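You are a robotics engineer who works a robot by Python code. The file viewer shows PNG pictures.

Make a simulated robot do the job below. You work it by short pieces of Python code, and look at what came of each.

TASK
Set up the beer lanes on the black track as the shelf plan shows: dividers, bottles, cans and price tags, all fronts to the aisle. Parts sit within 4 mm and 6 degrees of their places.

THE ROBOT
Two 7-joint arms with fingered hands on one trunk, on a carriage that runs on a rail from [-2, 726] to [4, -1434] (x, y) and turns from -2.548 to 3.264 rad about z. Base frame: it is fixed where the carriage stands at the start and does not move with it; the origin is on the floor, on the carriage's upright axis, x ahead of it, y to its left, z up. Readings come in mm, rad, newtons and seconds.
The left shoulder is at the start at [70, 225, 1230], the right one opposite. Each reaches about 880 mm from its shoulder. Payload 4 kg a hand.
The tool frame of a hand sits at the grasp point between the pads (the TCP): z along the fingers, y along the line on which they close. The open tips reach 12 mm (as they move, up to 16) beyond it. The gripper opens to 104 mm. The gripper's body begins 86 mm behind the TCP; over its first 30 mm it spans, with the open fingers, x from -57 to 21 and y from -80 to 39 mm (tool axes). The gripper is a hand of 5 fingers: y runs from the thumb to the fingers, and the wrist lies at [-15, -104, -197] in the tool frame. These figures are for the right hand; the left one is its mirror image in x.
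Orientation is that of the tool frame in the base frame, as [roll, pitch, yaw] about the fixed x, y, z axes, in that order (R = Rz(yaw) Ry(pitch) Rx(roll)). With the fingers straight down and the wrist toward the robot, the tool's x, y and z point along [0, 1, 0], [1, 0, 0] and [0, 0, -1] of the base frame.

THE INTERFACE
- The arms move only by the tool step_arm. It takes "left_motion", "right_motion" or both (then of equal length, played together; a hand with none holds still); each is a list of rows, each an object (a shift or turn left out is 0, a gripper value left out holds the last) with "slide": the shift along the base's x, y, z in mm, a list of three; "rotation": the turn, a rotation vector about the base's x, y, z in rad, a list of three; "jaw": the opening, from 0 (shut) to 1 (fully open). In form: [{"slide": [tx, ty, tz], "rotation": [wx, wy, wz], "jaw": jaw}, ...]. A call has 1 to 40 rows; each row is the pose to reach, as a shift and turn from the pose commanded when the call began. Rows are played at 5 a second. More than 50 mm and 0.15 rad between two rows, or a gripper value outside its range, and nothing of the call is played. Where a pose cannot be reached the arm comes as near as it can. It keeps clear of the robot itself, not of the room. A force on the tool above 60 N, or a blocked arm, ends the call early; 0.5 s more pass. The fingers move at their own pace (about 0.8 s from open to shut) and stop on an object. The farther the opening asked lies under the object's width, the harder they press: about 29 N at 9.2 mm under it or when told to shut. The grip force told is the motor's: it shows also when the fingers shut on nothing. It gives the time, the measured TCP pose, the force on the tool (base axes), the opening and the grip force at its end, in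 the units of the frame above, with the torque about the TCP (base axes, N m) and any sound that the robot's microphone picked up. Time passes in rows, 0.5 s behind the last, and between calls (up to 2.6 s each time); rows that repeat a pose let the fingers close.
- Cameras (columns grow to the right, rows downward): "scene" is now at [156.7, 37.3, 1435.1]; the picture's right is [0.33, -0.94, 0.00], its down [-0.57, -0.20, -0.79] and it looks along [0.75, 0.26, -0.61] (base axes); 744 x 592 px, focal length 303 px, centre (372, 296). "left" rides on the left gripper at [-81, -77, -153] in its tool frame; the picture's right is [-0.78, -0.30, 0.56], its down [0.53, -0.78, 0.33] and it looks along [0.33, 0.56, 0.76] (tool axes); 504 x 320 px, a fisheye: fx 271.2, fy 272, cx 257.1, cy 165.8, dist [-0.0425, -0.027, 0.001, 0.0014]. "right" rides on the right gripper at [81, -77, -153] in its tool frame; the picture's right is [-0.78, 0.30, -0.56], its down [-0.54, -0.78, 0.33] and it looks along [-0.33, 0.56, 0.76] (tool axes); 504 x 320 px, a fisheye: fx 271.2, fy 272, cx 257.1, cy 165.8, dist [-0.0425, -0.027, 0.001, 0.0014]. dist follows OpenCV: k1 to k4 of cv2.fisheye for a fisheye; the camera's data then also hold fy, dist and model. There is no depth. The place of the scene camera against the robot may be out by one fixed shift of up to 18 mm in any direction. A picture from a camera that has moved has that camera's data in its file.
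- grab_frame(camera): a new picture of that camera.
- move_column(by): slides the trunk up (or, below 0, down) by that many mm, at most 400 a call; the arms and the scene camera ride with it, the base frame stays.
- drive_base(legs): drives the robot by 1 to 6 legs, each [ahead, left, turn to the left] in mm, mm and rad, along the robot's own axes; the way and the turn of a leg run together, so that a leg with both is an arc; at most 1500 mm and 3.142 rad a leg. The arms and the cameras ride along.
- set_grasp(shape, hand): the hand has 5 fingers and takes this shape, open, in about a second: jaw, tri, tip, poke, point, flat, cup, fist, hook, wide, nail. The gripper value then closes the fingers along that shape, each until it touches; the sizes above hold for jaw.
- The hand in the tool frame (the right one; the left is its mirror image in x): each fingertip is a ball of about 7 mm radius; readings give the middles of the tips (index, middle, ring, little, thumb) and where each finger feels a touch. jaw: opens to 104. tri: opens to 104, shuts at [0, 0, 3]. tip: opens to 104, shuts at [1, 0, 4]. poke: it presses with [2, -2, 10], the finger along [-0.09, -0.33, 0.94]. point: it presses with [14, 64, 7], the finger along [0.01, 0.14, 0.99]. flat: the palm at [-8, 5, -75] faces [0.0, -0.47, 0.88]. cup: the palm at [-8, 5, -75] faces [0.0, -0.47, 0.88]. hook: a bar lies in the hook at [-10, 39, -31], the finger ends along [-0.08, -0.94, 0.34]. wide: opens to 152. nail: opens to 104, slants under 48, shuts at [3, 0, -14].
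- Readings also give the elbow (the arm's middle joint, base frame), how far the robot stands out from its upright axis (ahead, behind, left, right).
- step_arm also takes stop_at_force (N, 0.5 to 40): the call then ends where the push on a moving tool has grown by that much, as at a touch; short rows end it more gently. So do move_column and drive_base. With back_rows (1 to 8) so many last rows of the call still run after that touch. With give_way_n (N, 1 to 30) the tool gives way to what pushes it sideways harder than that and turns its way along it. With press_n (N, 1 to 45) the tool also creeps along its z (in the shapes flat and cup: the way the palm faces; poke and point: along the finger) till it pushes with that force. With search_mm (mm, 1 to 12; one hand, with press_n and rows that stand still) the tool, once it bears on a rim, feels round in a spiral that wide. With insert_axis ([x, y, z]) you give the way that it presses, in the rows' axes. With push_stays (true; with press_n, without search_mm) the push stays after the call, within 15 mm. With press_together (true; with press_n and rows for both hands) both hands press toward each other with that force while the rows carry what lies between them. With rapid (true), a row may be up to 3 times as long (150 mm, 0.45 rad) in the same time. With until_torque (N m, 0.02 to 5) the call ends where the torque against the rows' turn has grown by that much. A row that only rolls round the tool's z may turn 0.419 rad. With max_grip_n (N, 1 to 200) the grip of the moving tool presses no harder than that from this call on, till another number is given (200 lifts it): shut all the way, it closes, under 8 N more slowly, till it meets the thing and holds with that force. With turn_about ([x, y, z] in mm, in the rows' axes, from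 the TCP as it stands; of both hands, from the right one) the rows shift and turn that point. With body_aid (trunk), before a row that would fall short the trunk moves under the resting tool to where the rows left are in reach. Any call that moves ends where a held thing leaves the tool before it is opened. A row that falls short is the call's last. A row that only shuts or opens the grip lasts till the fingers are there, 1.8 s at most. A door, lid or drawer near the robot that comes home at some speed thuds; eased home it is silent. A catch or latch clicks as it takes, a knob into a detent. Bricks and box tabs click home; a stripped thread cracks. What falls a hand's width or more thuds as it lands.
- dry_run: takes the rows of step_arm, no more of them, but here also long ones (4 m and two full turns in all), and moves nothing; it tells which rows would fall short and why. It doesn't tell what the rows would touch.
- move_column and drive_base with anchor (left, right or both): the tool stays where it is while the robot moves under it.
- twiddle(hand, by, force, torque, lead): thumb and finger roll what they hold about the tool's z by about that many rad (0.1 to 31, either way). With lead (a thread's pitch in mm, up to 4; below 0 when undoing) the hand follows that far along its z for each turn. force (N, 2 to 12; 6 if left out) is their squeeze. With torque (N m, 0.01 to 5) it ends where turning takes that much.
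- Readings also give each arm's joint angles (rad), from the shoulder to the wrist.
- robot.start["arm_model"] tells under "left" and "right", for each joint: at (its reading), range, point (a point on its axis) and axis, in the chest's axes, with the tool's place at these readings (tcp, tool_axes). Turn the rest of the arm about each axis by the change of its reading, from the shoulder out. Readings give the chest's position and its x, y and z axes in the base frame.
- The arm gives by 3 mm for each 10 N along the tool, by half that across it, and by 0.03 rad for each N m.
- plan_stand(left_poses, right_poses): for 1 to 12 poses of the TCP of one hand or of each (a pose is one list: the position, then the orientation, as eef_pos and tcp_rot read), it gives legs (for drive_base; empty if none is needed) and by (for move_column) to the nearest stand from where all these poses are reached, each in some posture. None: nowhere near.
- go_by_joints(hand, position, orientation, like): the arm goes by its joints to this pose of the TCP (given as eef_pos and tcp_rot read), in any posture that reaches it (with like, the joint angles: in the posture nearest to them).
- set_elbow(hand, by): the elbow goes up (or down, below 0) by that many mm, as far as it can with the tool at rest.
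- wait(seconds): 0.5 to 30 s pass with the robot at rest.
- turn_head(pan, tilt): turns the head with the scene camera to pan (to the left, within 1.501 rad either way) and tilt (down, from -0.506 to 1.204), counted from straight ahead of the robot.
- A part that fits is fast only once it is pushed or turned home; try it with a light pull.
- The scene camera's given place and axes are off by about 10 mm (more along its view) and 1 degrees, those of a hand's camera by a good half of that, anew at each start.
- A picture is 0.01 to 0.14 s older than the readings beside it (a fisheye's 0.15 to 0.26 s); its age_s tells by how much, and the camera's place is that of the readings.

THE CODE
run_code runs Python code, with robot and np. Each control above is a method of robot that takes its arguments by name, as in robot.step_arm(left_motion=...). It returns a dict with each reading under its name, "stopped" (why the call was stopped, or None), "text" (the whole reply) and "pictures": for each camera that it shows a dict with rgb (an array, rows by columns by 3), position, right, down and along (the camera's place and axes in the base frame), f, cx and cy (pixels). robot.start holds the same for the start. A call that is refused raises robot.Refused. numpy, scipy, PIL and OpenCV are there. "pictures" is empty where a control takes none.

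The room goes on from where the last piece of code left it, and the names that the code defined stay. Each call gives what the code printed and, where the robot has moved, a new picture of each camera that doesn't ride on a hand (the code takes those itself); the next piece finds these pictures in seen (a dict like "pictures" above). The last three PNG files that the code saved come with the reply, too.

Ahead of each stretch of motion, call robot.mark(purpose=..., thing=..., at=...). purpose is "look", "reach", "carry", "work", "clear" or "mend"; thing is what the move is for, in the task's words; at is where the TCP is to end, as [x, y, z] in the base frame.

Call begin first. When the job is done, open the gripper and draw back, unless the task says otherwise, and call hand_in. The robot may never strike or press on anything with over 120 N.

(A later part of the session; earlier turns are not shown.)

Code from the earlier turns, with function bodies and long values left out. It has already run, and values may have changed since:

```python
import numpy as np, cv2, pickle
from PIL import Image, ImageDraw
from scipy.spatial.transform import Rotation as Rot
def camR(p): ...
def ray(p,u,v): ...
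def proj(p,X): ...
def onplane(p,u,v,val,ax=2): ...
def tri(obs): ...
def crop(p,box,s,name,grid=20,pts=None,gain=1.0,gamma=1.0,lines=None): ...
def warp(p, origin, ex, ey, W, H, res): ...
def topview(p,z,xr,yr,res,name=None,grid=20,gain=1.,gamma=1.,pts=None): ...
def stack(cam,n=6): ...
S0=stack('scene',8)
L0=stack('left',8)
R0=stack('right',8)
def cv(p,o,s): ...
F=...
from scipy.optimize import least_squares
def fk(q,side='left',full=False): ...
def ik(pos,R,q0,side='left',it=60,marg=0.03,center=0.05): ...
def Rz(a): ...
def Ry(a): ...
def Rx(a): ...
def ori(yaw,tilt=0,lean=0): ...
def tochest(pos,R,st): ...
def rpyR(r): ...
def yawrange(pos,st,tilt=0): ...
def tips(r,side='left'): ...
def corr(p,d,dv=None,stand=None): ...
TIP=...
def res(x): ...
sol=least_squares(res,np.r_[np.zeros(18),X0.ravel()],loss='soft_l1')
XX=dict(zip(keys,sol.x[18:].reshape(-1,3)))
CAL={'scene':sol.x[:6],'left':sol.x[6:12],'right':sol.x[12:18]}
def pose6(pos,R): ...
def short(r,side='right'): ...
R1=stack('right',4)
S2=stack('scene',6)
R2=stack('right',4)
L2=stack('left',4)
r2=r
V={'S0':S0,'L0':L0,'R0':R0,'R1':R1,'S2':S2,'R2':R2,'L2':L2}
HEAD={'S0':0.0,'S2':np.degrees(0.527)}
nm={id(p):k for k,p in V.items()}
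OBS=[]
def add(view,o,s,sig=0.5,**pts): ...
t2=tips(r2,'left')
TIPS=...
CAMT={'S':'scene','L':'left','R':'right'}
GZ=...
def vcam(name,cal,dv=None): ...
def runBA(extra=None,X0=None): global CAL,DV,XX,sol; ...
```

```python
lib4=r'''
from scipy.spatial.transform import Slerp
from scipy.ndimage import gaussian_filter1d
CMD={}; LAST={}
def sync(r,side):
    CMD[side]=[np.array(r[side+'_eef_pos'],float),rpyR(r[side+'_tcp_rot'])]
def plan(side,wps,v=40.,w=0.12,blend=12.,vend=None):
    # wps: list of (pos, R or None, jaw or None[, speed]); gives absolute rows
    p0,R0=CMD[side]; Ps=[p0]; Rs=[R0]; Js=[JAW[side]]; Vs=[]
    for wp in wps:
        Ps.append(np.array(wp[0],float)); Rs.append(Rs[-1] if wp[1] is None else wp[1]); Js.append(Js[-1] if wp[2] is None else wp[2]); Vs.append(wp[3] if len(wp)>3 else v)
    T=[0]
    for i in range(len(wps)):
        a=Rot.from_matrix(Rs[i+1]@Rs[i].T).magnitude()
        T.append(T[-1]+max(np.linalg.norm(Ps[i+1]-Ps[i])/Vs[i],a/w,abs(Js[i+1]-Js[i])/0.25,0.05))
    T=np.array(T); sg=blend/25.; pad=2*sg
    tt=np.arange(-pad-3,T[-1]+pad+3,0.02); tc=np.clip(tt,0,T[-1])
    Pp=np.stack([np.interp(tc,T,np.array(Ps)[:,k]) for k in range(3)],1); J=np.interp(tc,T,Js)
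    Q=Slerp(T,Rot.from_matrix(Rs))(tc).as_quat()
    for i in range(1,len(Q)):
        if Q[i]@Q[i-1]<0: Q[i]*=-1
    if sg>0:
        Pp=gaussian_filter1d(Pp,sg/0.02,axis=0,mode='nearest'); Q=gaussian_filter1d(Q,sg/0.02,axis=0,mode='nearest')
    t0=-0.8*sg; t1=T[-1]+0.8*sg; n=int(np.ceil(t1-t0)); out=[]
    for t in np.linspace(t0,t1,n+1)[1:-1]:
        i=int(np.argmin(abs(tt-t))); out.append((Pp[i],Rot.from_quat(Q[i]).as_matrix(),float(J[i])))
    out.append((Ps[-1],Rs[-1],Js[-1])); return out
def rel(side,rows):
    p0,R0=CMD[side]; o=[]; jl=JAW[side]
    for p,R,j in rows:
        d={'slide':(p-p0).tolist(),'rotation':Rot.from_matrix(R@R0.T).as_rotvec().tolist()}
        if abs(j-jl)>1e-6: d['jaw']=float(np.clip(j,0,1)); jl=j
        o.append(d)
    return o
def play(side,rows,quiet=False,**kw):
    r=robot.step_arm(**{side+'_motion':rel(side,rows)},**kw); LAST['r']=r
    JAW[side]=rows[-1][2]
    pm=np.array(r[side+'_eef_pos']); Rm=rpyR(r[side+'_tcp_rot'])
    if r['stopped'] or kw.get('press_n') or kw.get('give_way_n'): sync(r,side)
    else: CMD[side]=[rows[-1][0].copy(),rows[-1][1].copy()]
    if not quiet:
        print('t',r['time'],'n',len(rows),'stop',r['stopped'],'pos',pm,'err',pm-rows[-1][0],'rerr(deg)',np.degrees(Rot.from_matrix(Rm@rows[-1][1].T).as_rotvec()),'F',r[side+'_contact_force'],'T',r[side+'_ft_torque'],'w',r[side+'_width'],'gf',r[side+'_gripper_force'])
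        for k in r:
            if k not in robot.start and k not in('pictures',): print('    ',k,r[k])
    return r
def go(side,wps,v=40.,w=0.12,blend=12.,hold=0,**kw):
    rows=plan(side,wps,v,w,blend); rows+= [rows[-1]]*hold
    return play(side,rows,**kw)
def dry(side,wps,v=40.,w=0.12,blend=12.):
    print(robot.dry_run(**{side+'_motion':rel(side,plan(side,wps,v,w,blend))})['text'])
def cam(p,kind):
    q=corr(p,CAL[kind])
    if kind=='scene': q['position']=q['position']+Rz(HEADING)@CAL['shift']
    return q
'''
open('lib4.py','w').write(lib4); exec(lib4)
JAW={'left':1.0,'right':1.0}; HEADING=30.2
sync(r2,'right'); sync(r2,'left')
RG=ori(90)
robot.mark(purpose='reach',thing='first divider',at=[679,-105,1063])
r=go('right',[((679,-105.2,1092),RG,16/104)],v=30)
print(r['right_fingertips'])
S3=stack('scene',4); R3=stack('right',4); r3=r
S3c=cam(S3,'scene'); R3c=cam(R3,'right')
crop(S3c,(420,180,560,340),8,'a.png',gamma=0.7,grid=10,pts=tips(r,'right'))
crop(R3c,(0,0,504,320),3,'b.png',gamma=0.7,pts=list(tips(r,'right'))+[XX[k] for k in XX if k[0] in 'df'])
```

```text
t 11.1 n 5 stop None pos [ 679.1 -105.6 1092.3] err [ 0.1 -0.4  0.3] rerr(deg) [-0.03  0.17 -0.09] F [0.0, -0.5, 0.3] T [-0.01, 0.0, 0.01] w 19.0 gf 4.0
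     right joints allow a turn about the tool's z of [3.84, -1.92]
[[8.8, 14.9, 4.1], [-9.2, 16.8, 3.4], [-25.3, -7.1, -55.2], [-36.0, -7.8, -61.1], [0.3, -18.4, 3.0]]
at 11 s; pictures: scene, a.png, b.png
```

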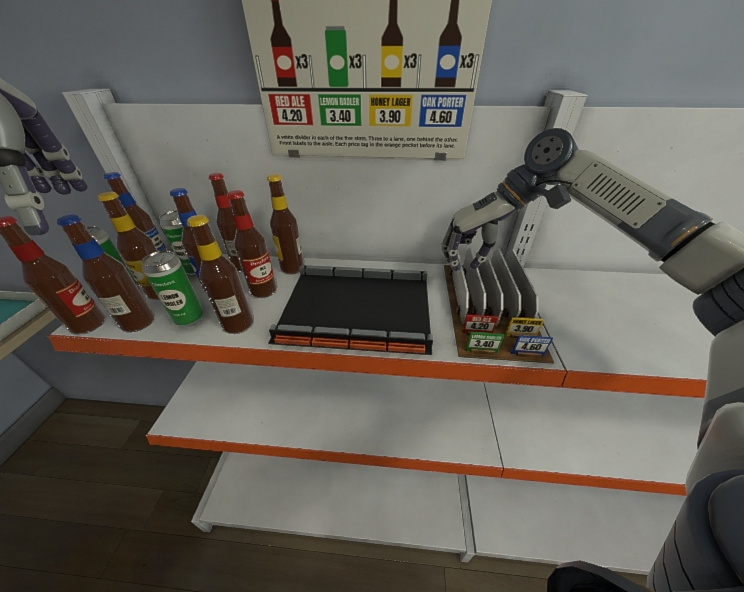

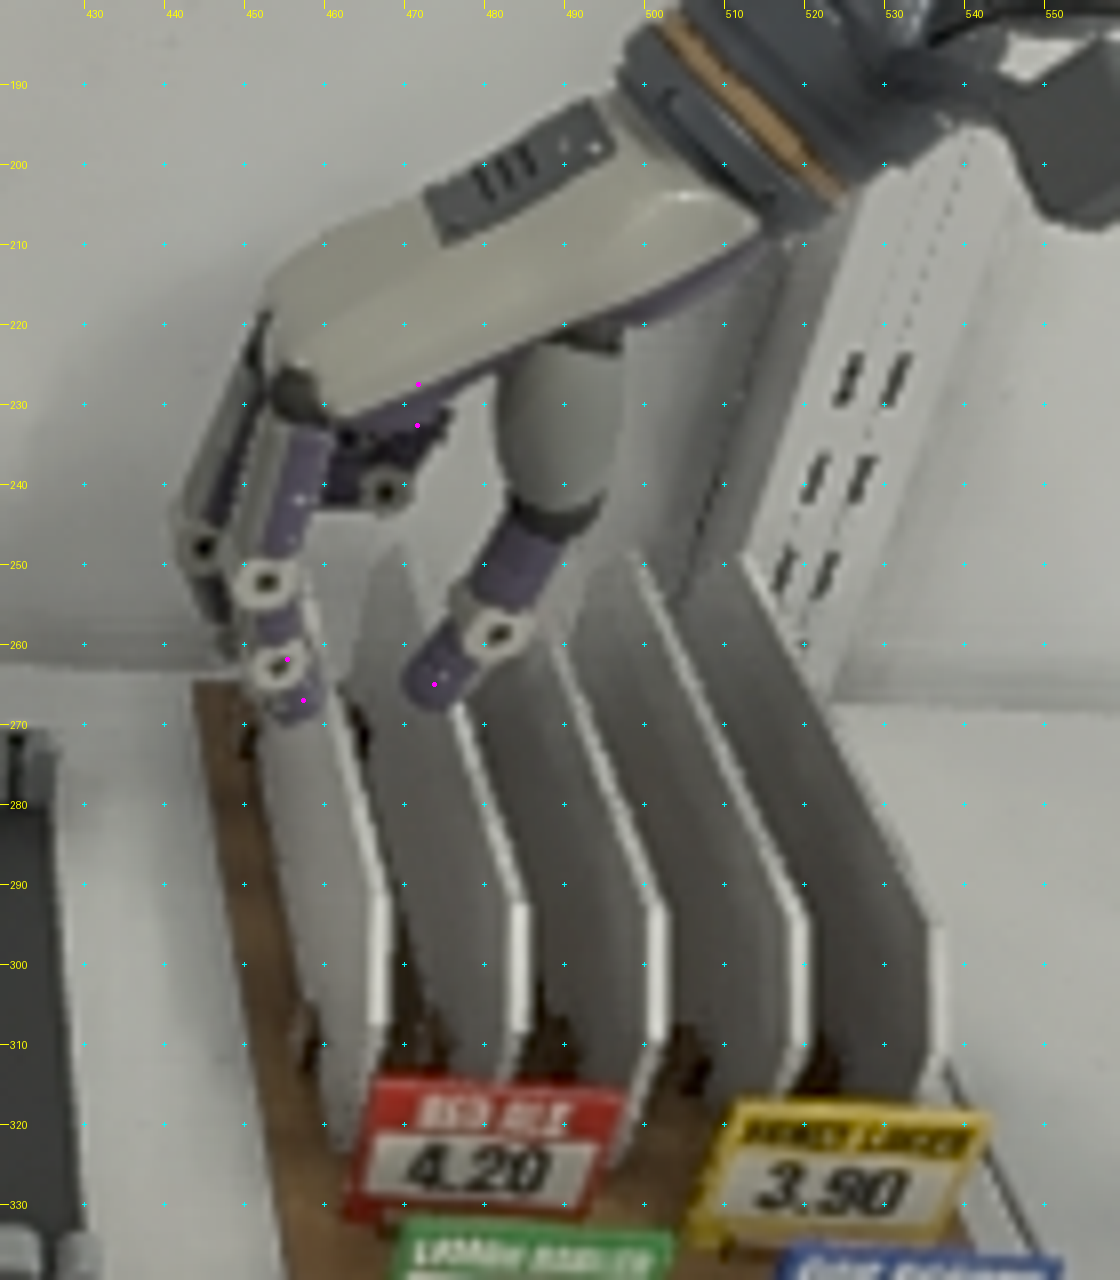

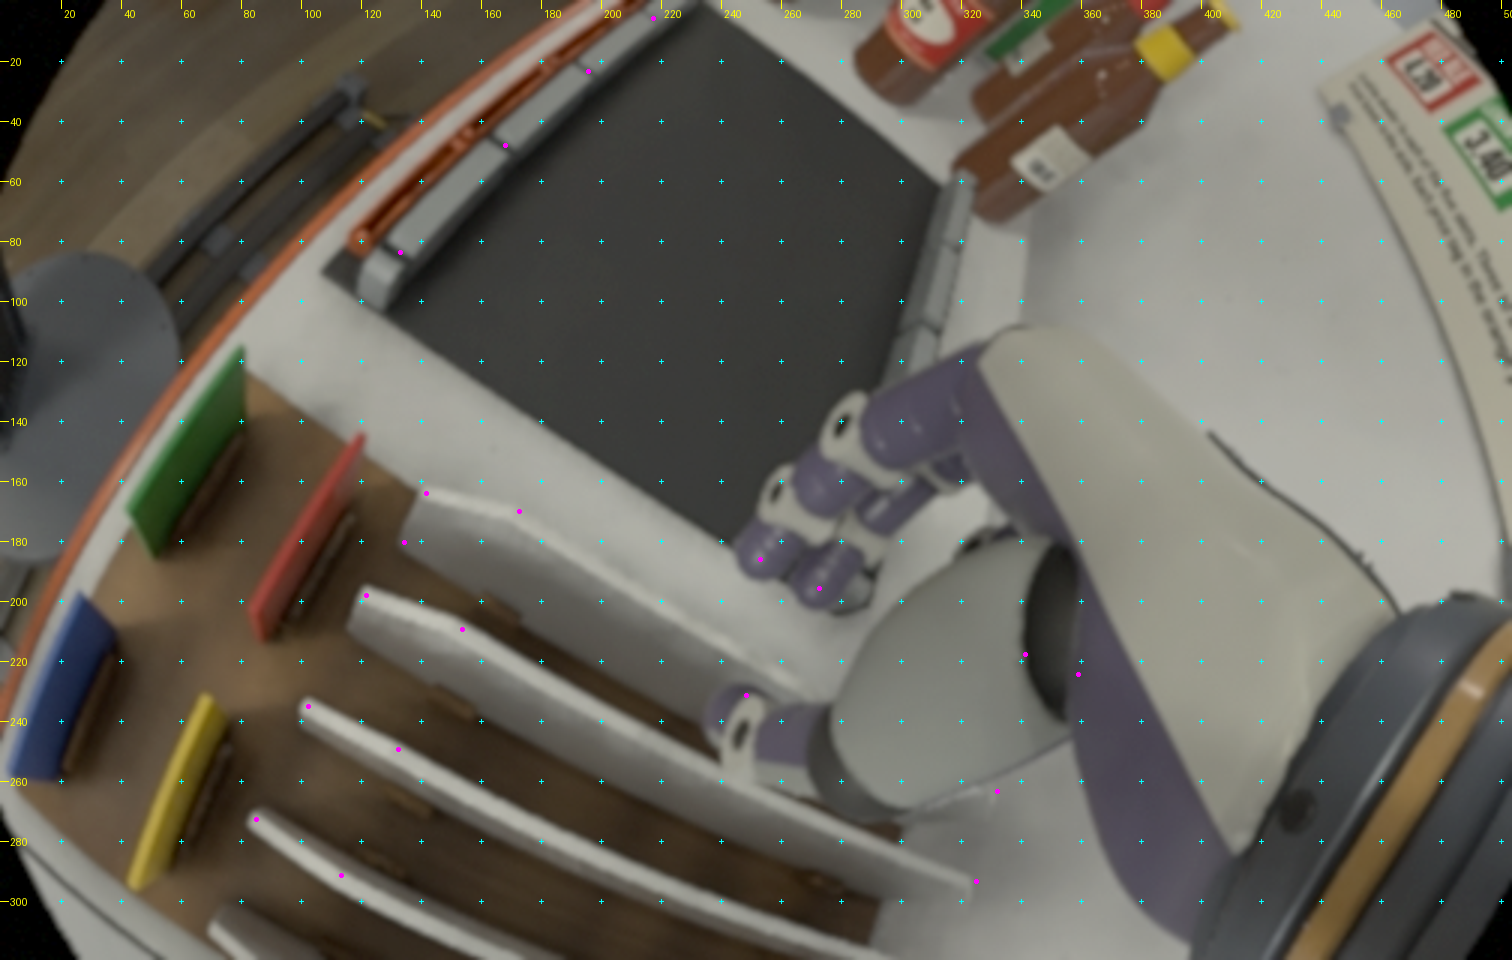

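```python
def frontview(p,x,yr,zr,res,name,grid=10,gamma=0.7,pts=None):
    W=int((yr[1]-yr[0])/res); H=int((zr[1]-zr[0])/res)
    a=warp(p,[x,yr[1],zr[1]],[0,-1,0],[0,0,-1],W,H,res); a=np.clip(255*(a/255.)**gamma,0,255).astype(np.uint8)
    im=Image.fromarray(a); d=ImageDraw.Draw(im)
    for y in range(int(np.ceil(yr[0]/grid))*grid,int(yr[1]),grid):
        X=(yr[1]-y)/res; d.text((X-8,0),str(y),fill=(255,255,0))
        for z in range(int(np.ceil(zr[0]/grid))*grid,int(zr[1]),grid):
            Y=(zr[1]-z)/res; d.line([X-2,Y,X+2,Y],fill=(0,255,255)); d.line([X,Y-2,X,Y+2],fill=(0,255,255))
    for z in range(int(np.ceil(zr[0]/grid))*grid,int(zr[1]),grid): d.text((0,(zr[1]-z)/res-5),str(z),fill=(255,255,0))
    if pts is not None:
        for q in pts:
            X=(yr[1]-q[1])/res; Y=(zr[1]-q[2])/res; d.ellipse([X-2,Y-2,X+2,Y+2],fill=(255,0,255))
    if name: im.save(name)
    return im
frontview(S3c,677,(-260,-40),(1050,1290),0.2,'a.png',pts=tips(r3,'right'))
rr=robot.grab_frame(camera='scene'); print(rr.keys())
```

```text
dict_keys(['stopped', 'text', 'taken', 'pictures'])
at 11 s; pictures: a.png
```

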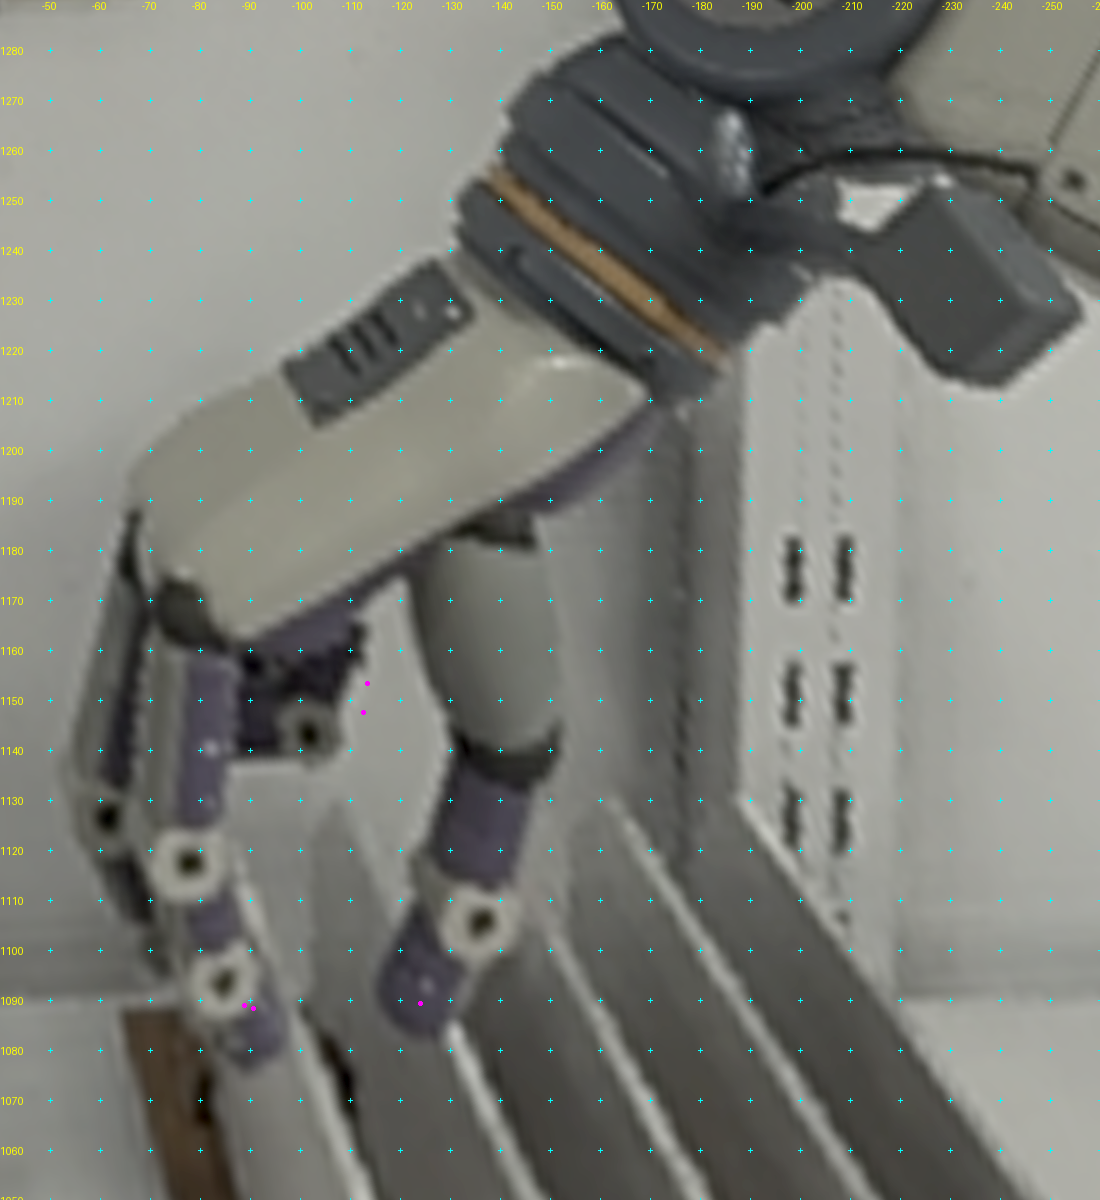

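```python
robot.mark(purpose='reach',thing='first divider',at=[679,-105,1062])
r=go('right',[((679,-104.8,1080),None,13/104),((679,-104.8,1062),None,None)],v=12,blend=5,stop_at_force=6)
print(r['right_fingertips'])
if not r['stopped']:
    r=play('right',[(CMD['right'][0],CMD['right'][1],0.0)]); print(r['text'])
R4=cam(stack('right',4),'right'); r4=r
crop(R4,(60,100,360,320),5,'b.png',gamma=0.7,pts=list(tips(r,'right'))+[XX[k] for k in XX if k[0] in 'df'])
```

```text
t 12.8 n 3 stop None pos [ 678.2 -105.7 1061.3] err [-0.8 -0.9 -0.7] rerr(deg) [-0.03  0.06 -0.09] F [-0.7, 0.2, 0.7] T [0.0, -0.02, 0.01] w 13.7 gf 0.1
     right joints allow a turn about the tool's z of [3.84, -2.094]
[[8.8, 14.4, 4.4], [-8.3, 12.8, 4.1], [-25.3, -7.1, -55.2], [-37.1, -8.1, -61.5], [-0.2, -14.0, 2.2]]
t 14.2 n 1 stop None pos [ 678.1 -105.2 1061.4] err [-0.9 -0.4 -0.6] rerr(deg) [-0.03  0.06 -0.09] F [0.0, 1.6, 0.1] T [0.02, 0.0, 0.0] w 0.1 gf 28.9
     left_mean force [-0.08, 0.12, 0.17]
     right_mean force [-0.25, 0.03, 0.05]
     right_touch [[9.0, 2.2, 3.6], [-7.9, 1.7, 3.1], None, None, [-0.6, -2.0, 1.4]]
     right joints allow a turn about the tool's z of [3.84, -2.094]
time: 14.2
left_eef_pos: [421.2, 387.2, 1306.1]
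left_tcp_rot: [3.141, 0.0, 2.096]
left_contact_force: [0.3, 0.8, -1.6]
left_mean force: [-0.08, 0.12, 0.17]
left_ft_torque: [0.01, 0.01, -0.04]
left_width: 103.4
left_gripper_force: 0.1
left_shape: jaw
left_fingertips: [[-6.3, 58.1, 3.1], [11.6, 58.8, 3.8], [28.9, 60.2, 0.4], [42.9, 56.8, -19.3], [-0.2, -59.4, 2.2]]
left_joint angles: [1.775, 0.501, -0.986, 1.642, 1.185, -1.932, 0.955]
left_elbow: [129.5, 508.9, 1303.4]
right_eef_pos: [678.1, -105.2, 1061.4]
right_tcp_rot: [-3.141, -0.001, 3.14]
right_contact_force: [0.0, 1.6, 0.1]
right_mean force: [-0.25, 0.03, 0.05]
right_ft_torque: [0.02, 0.0, 0.0]
right_width: 0.1
right_gripper_force: 28.9
right_shape: tri
right_fingertips: [[8.3, 6.1, 3.7], [-8.4, 6.4, 3.2], [-24.9, -7.2, -59.9], [-34.9, -7.8, -66.2], [-1.0, -7.1, 1.8]]
right_touch: [[9.0, 2.2, 3.6], [-7.9, 1.7, 3.1], -, -, [-0.6, -2.0, 1.4]]
right_joint angles: [1.222, 1.29, -1.042, 1.445, 1.963, -1.354, -0.935]
right_elbow: [427.4, -383.9, 1203.9]
right joints allow a turn about the tool's z of: [3.84, -2.094]
trunk travel left (down, up): [-728.0, 212.0]
robot x, y, heading: [0.4, -1.2, 0.529]
stands out: [636.0, 936.0, 882.0, 1495.0]
chest position: [0.4, 0.3, 1232.8]
chest axes: [[0.8645, 0.5027, 0.0], [-0.5027, 0.8645, -0.0002], [-0.0001, 0.0002, 1.0]]
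head pan, tilt: [-0.421, 0.681]
at 14 s; pictures: scene, b.png
```

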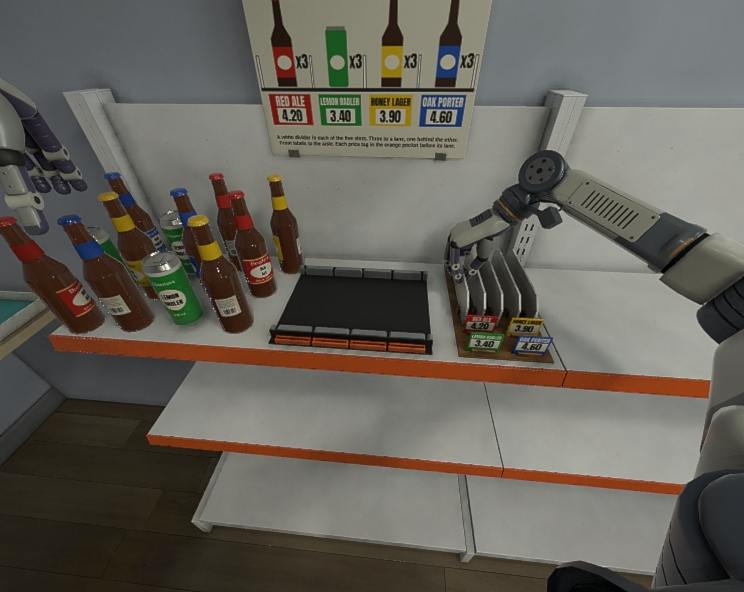

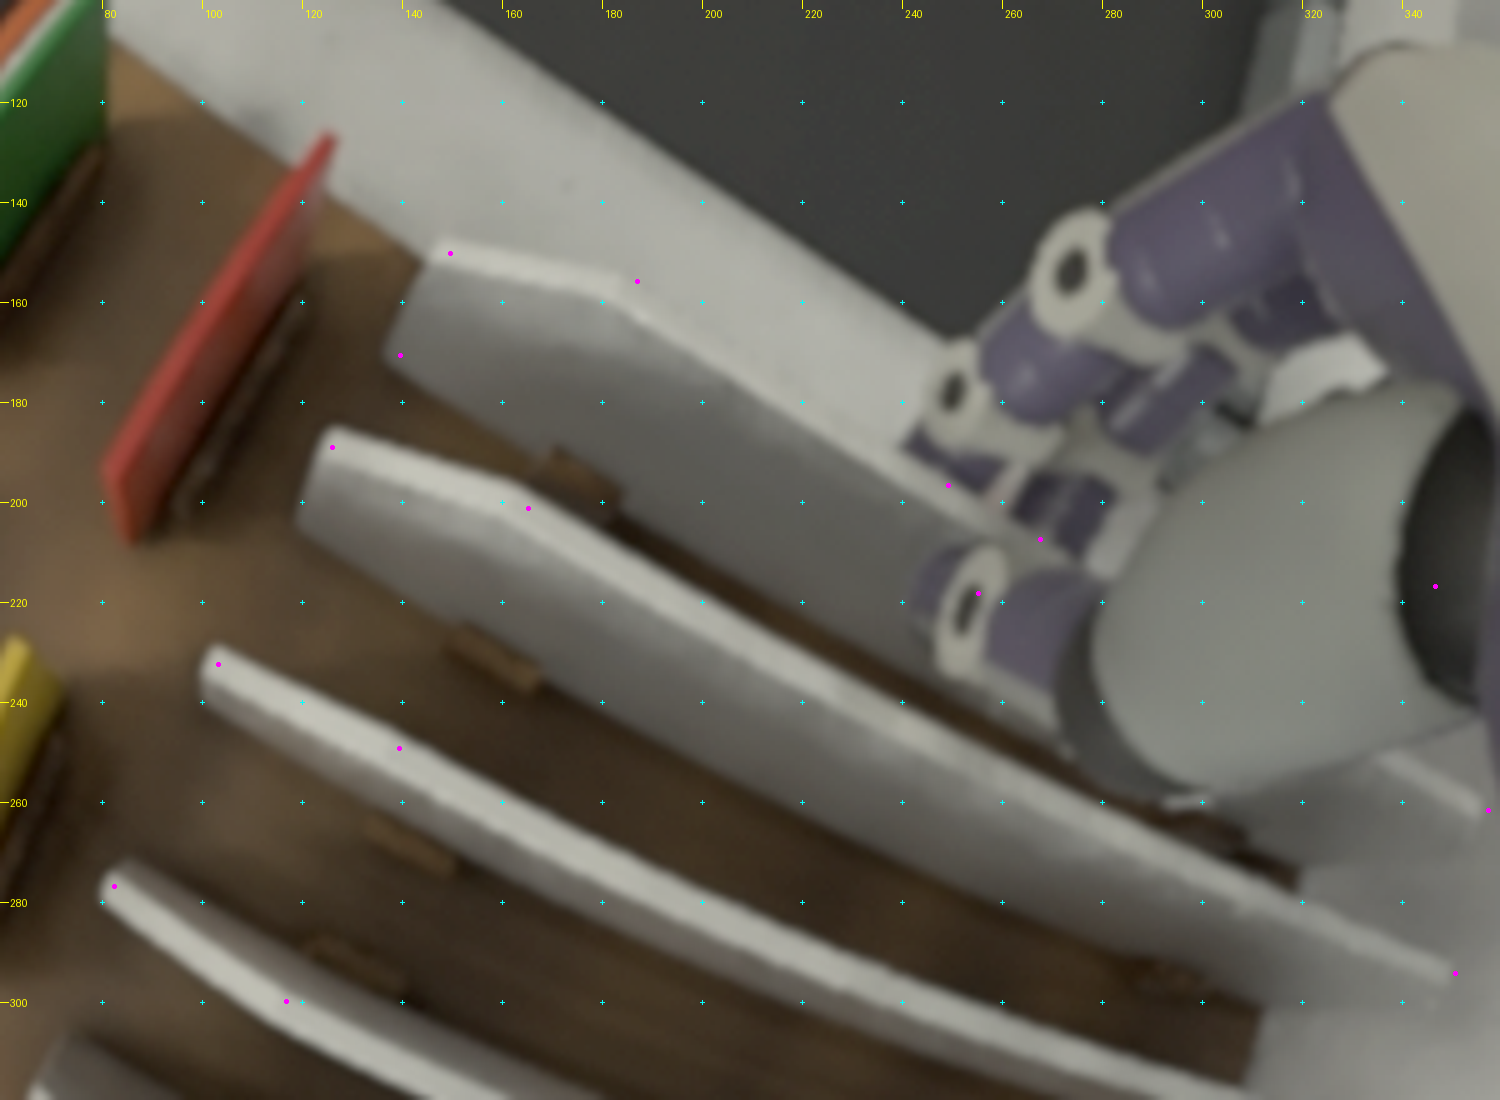

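```python
wps=[((679,-104.8,1096),None,None,14),((668,-50,1104),None,None,30),((616.5,170,1102),None,None,42),((616.5,252.5,1092),None,None,25)]
dry('right',wps)
robot.mark(purpose='carry',thing='first divider',at=[616,253,1062])
r=go('right',wps)
S5=cam(stack('scene',6),'scene'); R5=cam(stack('right',4),'right'); L5=cam(stack('left',4),'left'); r5=r
TP=[XX[k] for k in XX if k[:2] in('fs','bs','bt','tr')]
crop(R5,(60,80,400,320),4,'b.png',gamma=0.7,pts=TP)
crop(S5,(250,220,350,360),9,'a.png',gamma=0.7,grid=10)
crop(L5,(385,20,504,205),7,'c.png',gamma=0.7,grid=10)
```

```text
every row is in reach
right fingertips at the last pose, as now bent (base frame): [[606.0, 257.0, 1088.0], [623.0, 257.0, 1089.0], [640.0, 244.0, 1152.0], [650.0, 243.0, 1158.0], [615.0, 244.0, 1090.0]]
t 17.7 n 14 stop None pos [ 614.9  249.1 1092.4] err [-1.6 -3.4  0.4] rerr(deg) [-0.03  0.06 -0.09] F [-0.1, -0.4, -0.5] T [0.04, -0.01, 0.0] w 0.1 gf 29.1
     right_touch [[8.5, 1.1, 4.1], [-9.2, 1.9, 3.9], None, None, [0.7, -1.6, 2.6]]
     right joints allow a turn about the tool's z of [2.967, -1.047]
at 18 s; pictures: scene, b.png, a.png, c.png
```

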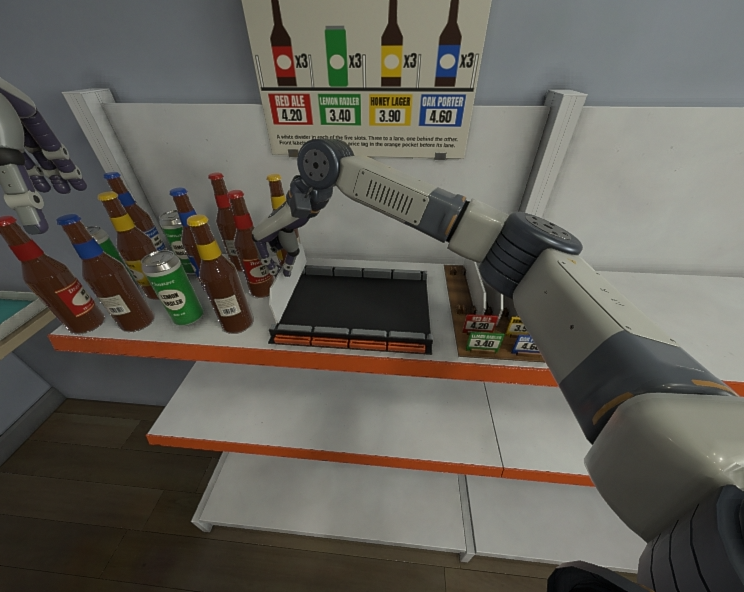

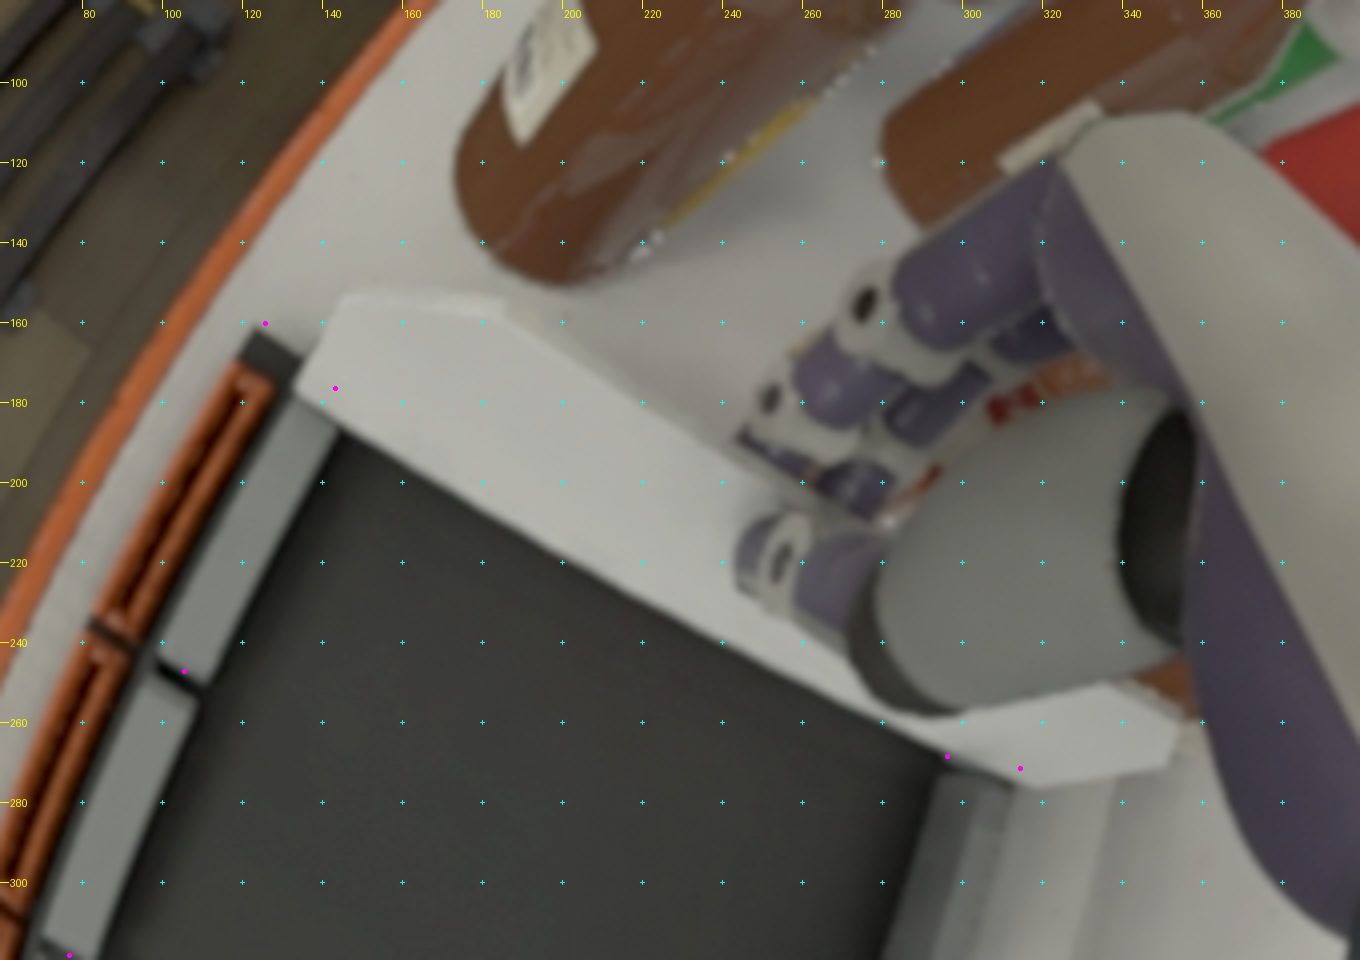

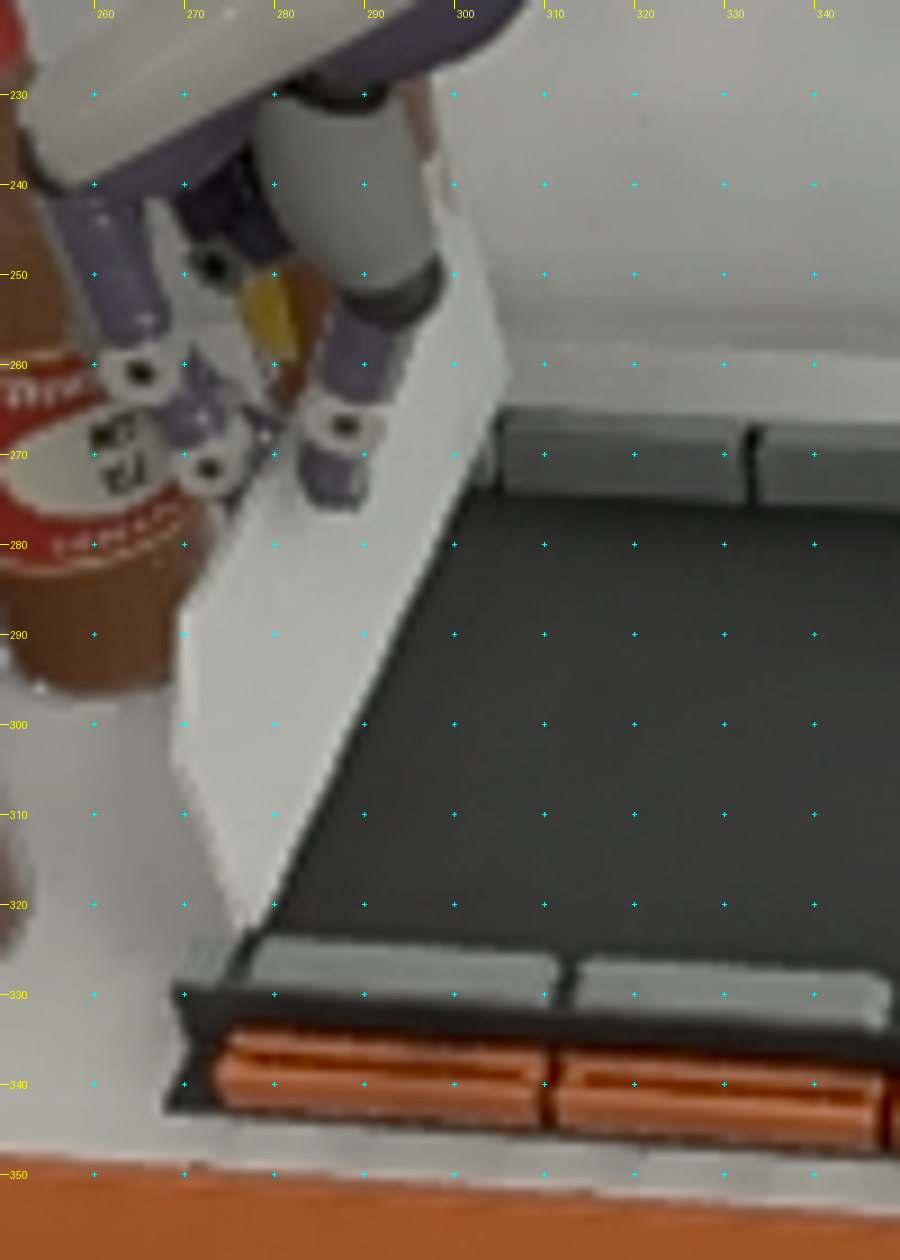

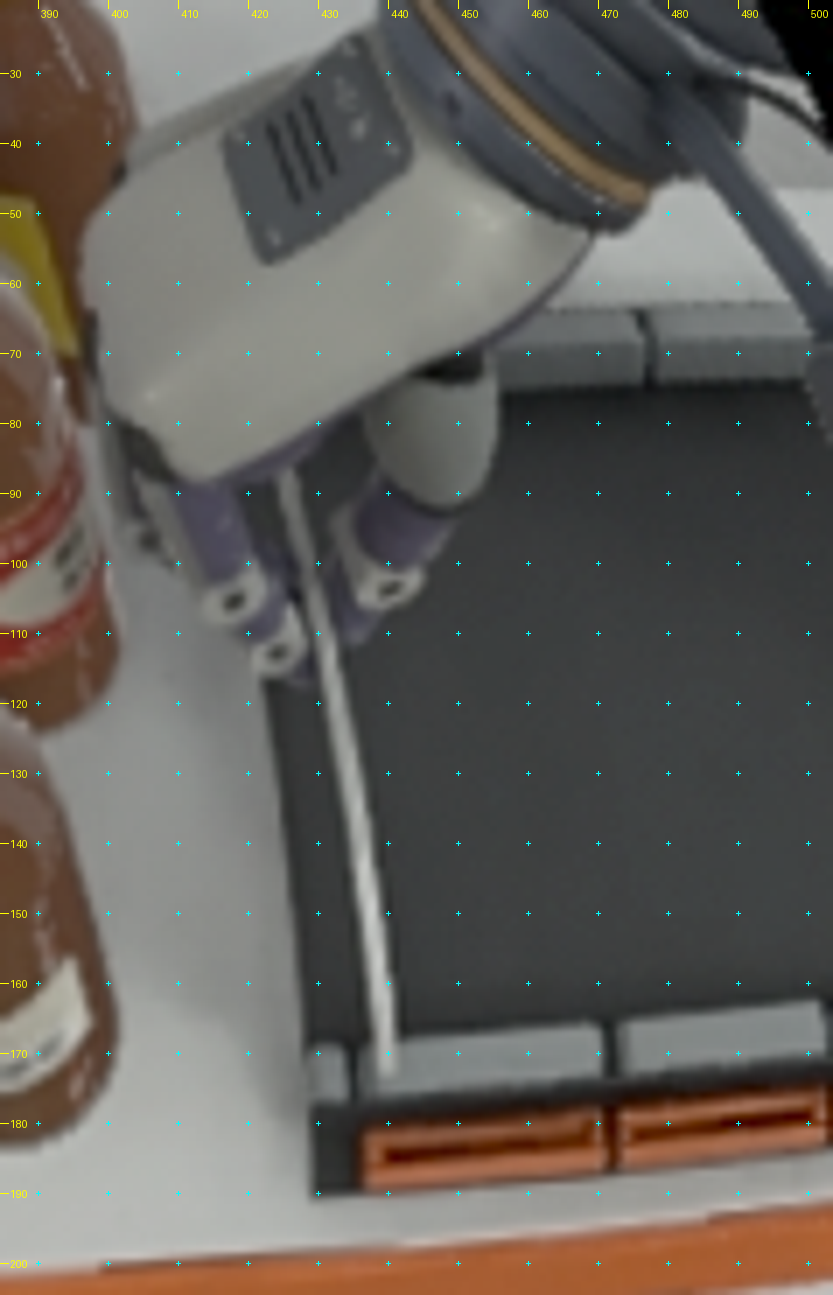

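```python
R5o=R5
S5r=stack('scene',6); R5r=stack('right',4); L5r=stack('left',4)
S5=cam(S5r,'scene'); R5=cam(R5r,'right'); L5=cam(L5r,'left')
print(R5['position']-R5o['position'],np.abs(R5['rgb'].astype(int)-R5o['rgb']).mean(), r5['robot x, y, heading'],r5['chest position'],r5['right_fingertips'])
crop(R5,(50,140,210,320),7,'b.png',gamma=0.7,pts=TP,grid=10)
crop(R5,(240,220,380,320),8,'a.png',gamma=0.7,pts=TP,grid=10)
```

```text
[0. 0. 0.] 1.8926690641534392 [0.4, -1.2, 0.529] [0.1, -0.5, 1232.1] [[9.5, 5.6, 4.0], [-9.4, 5.9, 4.0], [-24.7, -4.4, -66.2], [-37.5, -4.5, -70.8], [-1.0, -7.1, 1.8]]
at 18 s; pictures: b.png, a.png
```

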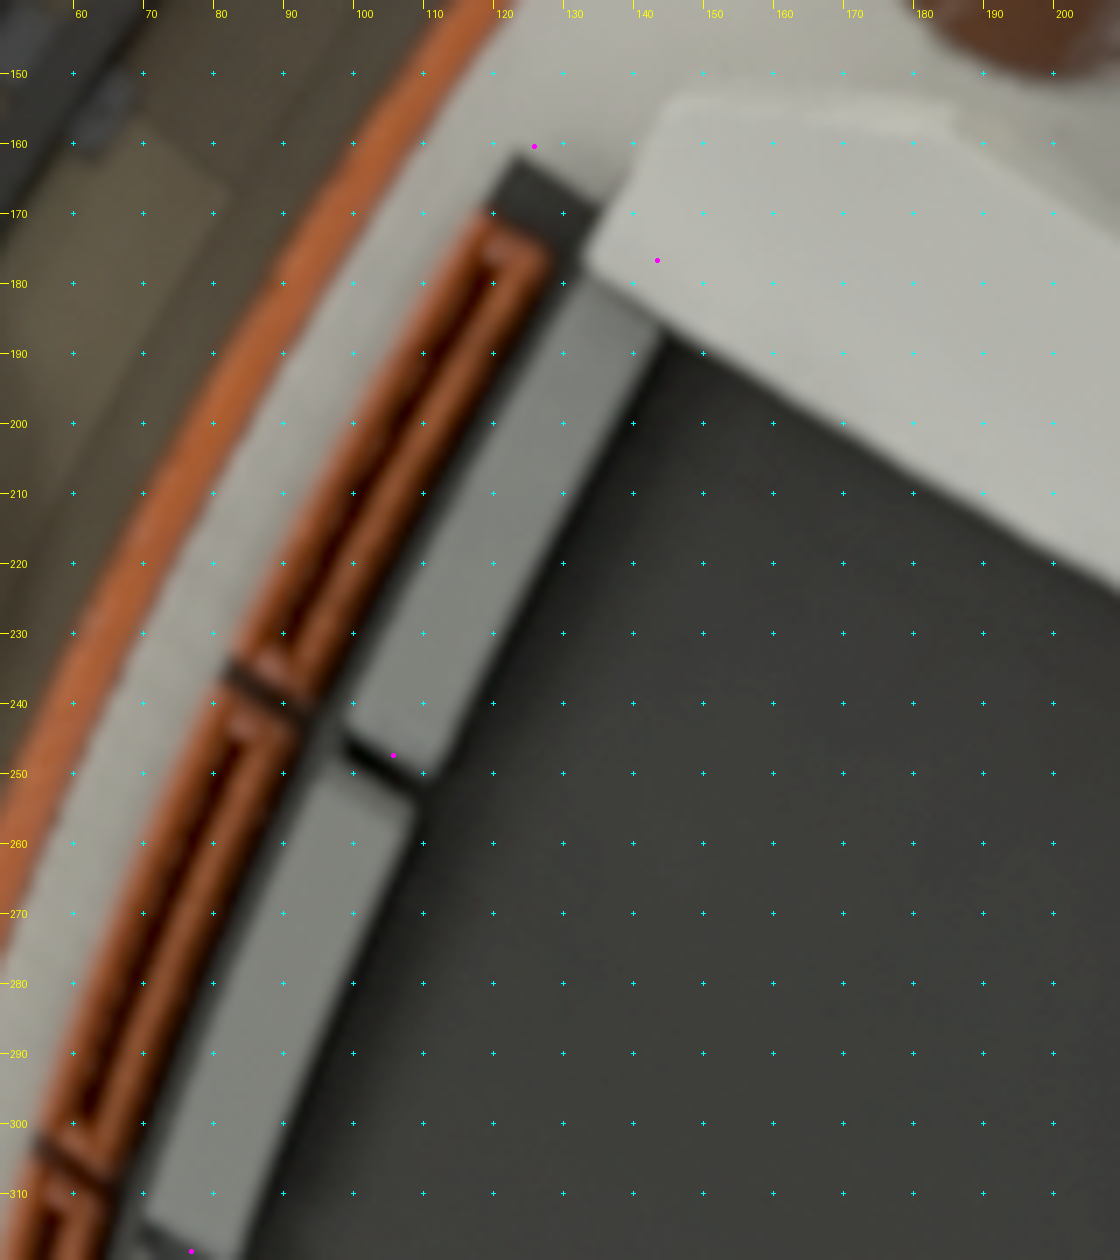

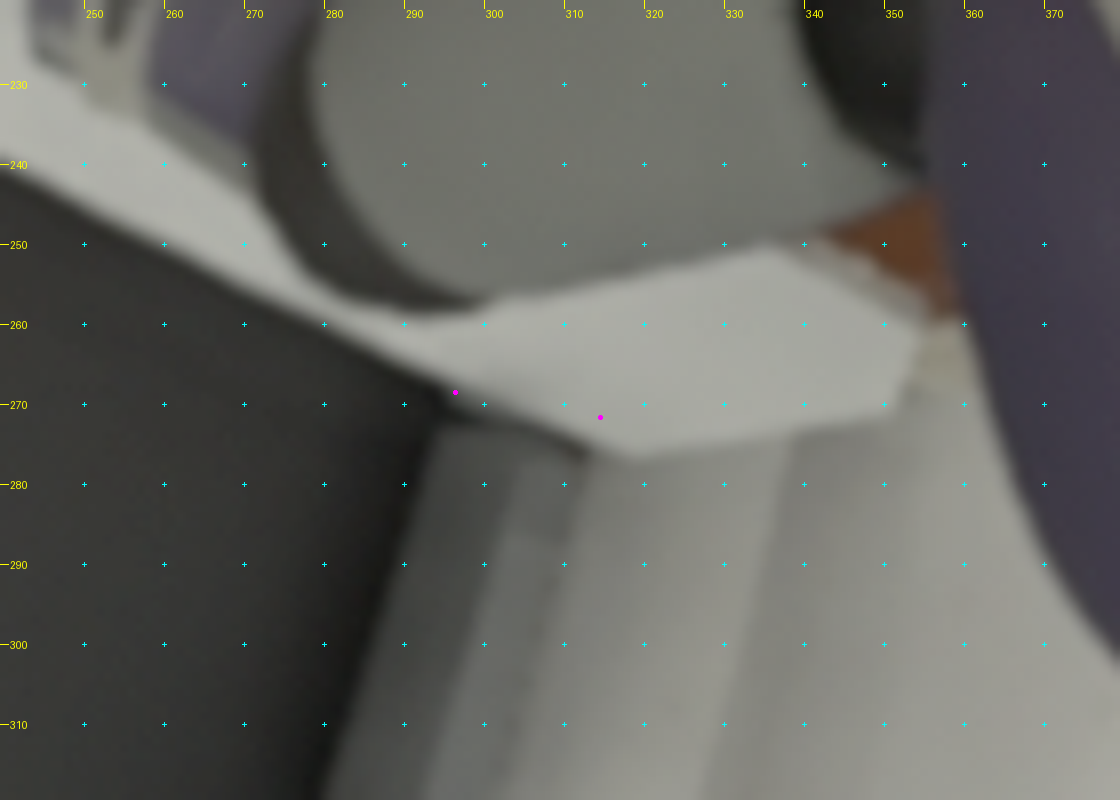

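```python
lib5=r'''
from scipy.ndimage import map_coordinates
def chan(p,mode):
    key='_'+mode
    if key not in p:
        a=p['rgb'].astype(np.float32)
        p[key]={'lum':a.mean(2),'blue':a[...,2],'red':a[...,0],'rb':a[...,0]-a[...,2],'sat':a.max(2)-a.min(2),'min':a.min(2)}[mode]
    return p[key]
def emeas(p,A,B,ins,pol,n=10,search=2.5,mode='lum',thr=4.,ridge=False):
    # edge from A to B; ins: 3D direction toward the side that is brighter (pol=+1) or darker (pol=-1)
    img=chan(p,mode); out=[]; H,W=img.shape; s=np.arange(-search-1,search+1.01,0.25)
    for t in (np.arange(n)+.5)/n:
        X=A+(B-A)*t; u=proj(p,X); tg=proj(p,X+(B-A)*1e-3)-u; tg/=np.linalg.norm(tg); nr=np.array([-tg[1],tg[0]])
        if (proj(p,X+np.asarray(ins)*0.5)-u)@nr<0: nr=-nr
        if not(4<u[0]<W-5 and 4<u[1]<H-5): continue
        Q=u+s[:,None,None]*nr+np.array([-1,0,1])[None,:,None]*tg
        pr=map_coordinates(img,[Q[...,1],Q[...,0]],order=1).mean(1); pr=gaussian_filter1d(pr,2.,mode='nearest')
        g=np.gradient(pr,0.25)*pol
        if ridge: g=-np.gradient(np.gradient(gaussian_filter1d(pr,1.5,mode='nearest'),0.25),0.25)*pol
        i=4+int(np.argmax(g[4:-4]))
        if g[i]<thr or i in(4,len(s)-5): continue
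        d=(g[i-1]-g[i+1])/(2*(g[i-1]-2*g[i]+g[i+1])-1e-9)
        out.append((t,u+(s[i]+0.25*d)*nr,nr,g[i]))
    return out
def A3(*a): return np.array(a,float)
'''
open('lib5.py','w').write(lib5); exec(lib5)
TM=dict(x0=514.6,yR=-40.2,yL=264.2,zs=998.,zf=1003.,xa=531.,xb=544.,zt=1022.,xc=737.3,xd=749.,zd=1022.,y0=252.8,pitch=70.4,yaw=0.,xs=500.,xw=815.,xo=517.,xi=527.,zo=1015.,xm=522.)
def track_edges(T,c):
    E=[]; ys=[T['y0']-T['pitch']*i for i in range(5)]
    z=T['zs'] if c[1]<T['yR'] else T['zf']; E.append(('R',A3(560,T['yR'],z),A3(725,T['yR'],z),(0,-1,0),1,12,'lum',False))
    z=T['zs'] if c[1]>T['yL'] else T['zf']; E.append(('L',A3(570,T['yL'],z),A3(725,T['yL'],z),(0,1,0),1,12,'lum',False))
    for i in range(4):
        a,b=ys[i]-10,ys[i+1]+10
        E.append(('fb',A3(T['xb'],a,T['zt']),A3(T['xb'],b,T['zt']),(-1,0,0),1,5,'lum',False))
        E.append(('fa',A3(T['xa'],a,T['zt']),A3(T['xa'],b,T['zt']),(1,0,0),1,5,'blue',False))
        E.append(('bc',A3(T['xc'],a,T['zf']),A3(T['xc'],b,T['zf']),(0,0,1),1,5,'lum',False))
        E.append(('bt',A3(T['xc'],a,T['zt']),A3(T['xc'],b,T['zt']),(1,0,0),1,5,'lum',False))
        E.append(('bd',A3(T['xd'],a,T['zd']),A3(T['xd'],b,T['zd']),(1,0,0),1,5,'lum',False))
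        E.append(('pm',A3(T['xm'],a,T['zo']),A3(T['xm'],b,T['zo']),(1,0,0),-1,5,'red',True))
    for i in range(5):
        if abs(c[1]-ys[i])<0.35*(c[2]-1020):
            E.append(('fs',A3(T['xa']+3,ys[i],T['zt']-2),A3(T['xb']-3,ys[i],T['zt']-2),(0,1,0),-1,3,'lum',True))
            E.append(('bs',A3(T['xc'],ys[i],T['zf']+5),A3(T['xc'],ys[i],T['zt']-4),(0,1,0),-1,3,'lum',True))
    E.append(('sf',A3(T['xs'],-240,T['zs']),A3(T['xs'],500,T['zs']),(1,0,0),1,30,'blue',False))
    H=Rz(T['yaw']); o=A3(630,112,0)
    return [(e[0],H@(e[1]-o)+o,H@(e[2]-o)+o)+e[3:] for e in E]
V.update({'R3':R3,'R4':stack('right',1),'R5':R5r,'S5':S5r,'L5':L5r}); del V['R4']; HEAD['S5']=HEAD['S2']
for v in V: DV.setdefault(v,np.zeros(6))
add('R5',(50,140),7,0.6,trFL=(517,153),fs1=(382,766))
add('R3',(0,0),3,0.7,trFR=(320,271),fs4=(397,252),fs3=(504,146),d0m=(423,491),d1m=(365,592),d2m=(306,705),d3m=(254,818),d1tb=(973,883),d0tb=(995,790),grTL=(243,345),redTL=(364,433),yeTL=(206,697),yeTR=(133,889),blTL=(81,592),p1a=(1431,31),p1d=(1386,63),p1c=(1431,111),p1b=(1481,77))
for k in('S5','L5'):
    for o in list(OBS):
        if o[0]==k[0]+'2' and (o[1] in('trFL','fs0','fs1','yF','rM','bM','yM','bB','shL') or (k=='S5' and o[1] in('fs2','fs3','fs4','trFR','bs1','bs2','bs3','bs4','boFL'))): OBS.append((k,)+o[1:])
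runBA()
```

```text
cost 92.98216099945462 850
scene [-0.06  0.3   0.56  5.04  9.34 -5.27] +- [0.15 0.15 0.11 1.79 6.34 5.09]
left [ 0.   -0.36 -0.07  4.94  1.56  6.44] +- [0.18 0.16 0.14 1.24 1.23 1.37]
right [-0.13 -0.61 -0.12  2.03  3.4  -2.15] +- [0.15 0.16 0.14 1.07 1.19 1.32]
shift [ 1.27 -1.25 -3.67] +- [1.89 1.64 7.81]
S0 [-0.01  0.03  0.01  0.05 -0.1  -0.11] rms 0.41
L0 [ 0.03  0.   -0.04 -0.03  0.15 -0.56] rms 0.62
R0 [ 0.05  0.12  0.08 -0.62  0.38 -0.25] rms 0.48
R1 [ 0.1  -0.11 -0.03  0.17  0.16  0.36] rms 0.48
S2 [ 0.01  0.01 -0.03 -0.02 -0.05 -0.13] rms 0.24
R2 [-0.05 -0.07 -0.01  0.58 -0.29  0.13] rms 0.35
L2 [ 0.01 -0.02  0.05  0.04 -0.23  0.37] rms 0.23
R3 [-0.03  0.03 -0.01  0.14  0.07 -0.23] rms 0.52
R5 [ 0.04  0.02 -0.01 -0.23  0.46  0.03] rms 0.16
S5 [ 0.   -0.04  0.01 -0.05  0.11  0.21] rms 0.12
L5 [-0.03  0.    0.    0.05  0.04 -0.01] rms 0.14
S0 [-0.2  0.4] S0 [-0.2  0.8] S0 [-0.9  0.2] S0 [0.1 0.3] L0 [0.9 0.3] L0 [-0.2  0.3] L0 [0.  0.5] L0 [-0.9 -2.6] R0 [-1.7  0.7] R0 [-1.3 -0.5] R0 [-1.3  1. ] R0 [ 0.1 -3.5] S2 [-0.5 -1. ] S2 [-0.7 -0.3] S2 [-1.  -0.2] S2 [-1.3  0.1] S2 [-1.8  0.7] S2 [ 0.2 -0.8]
at 18 s; pictures: none, as the robot has not moved
```

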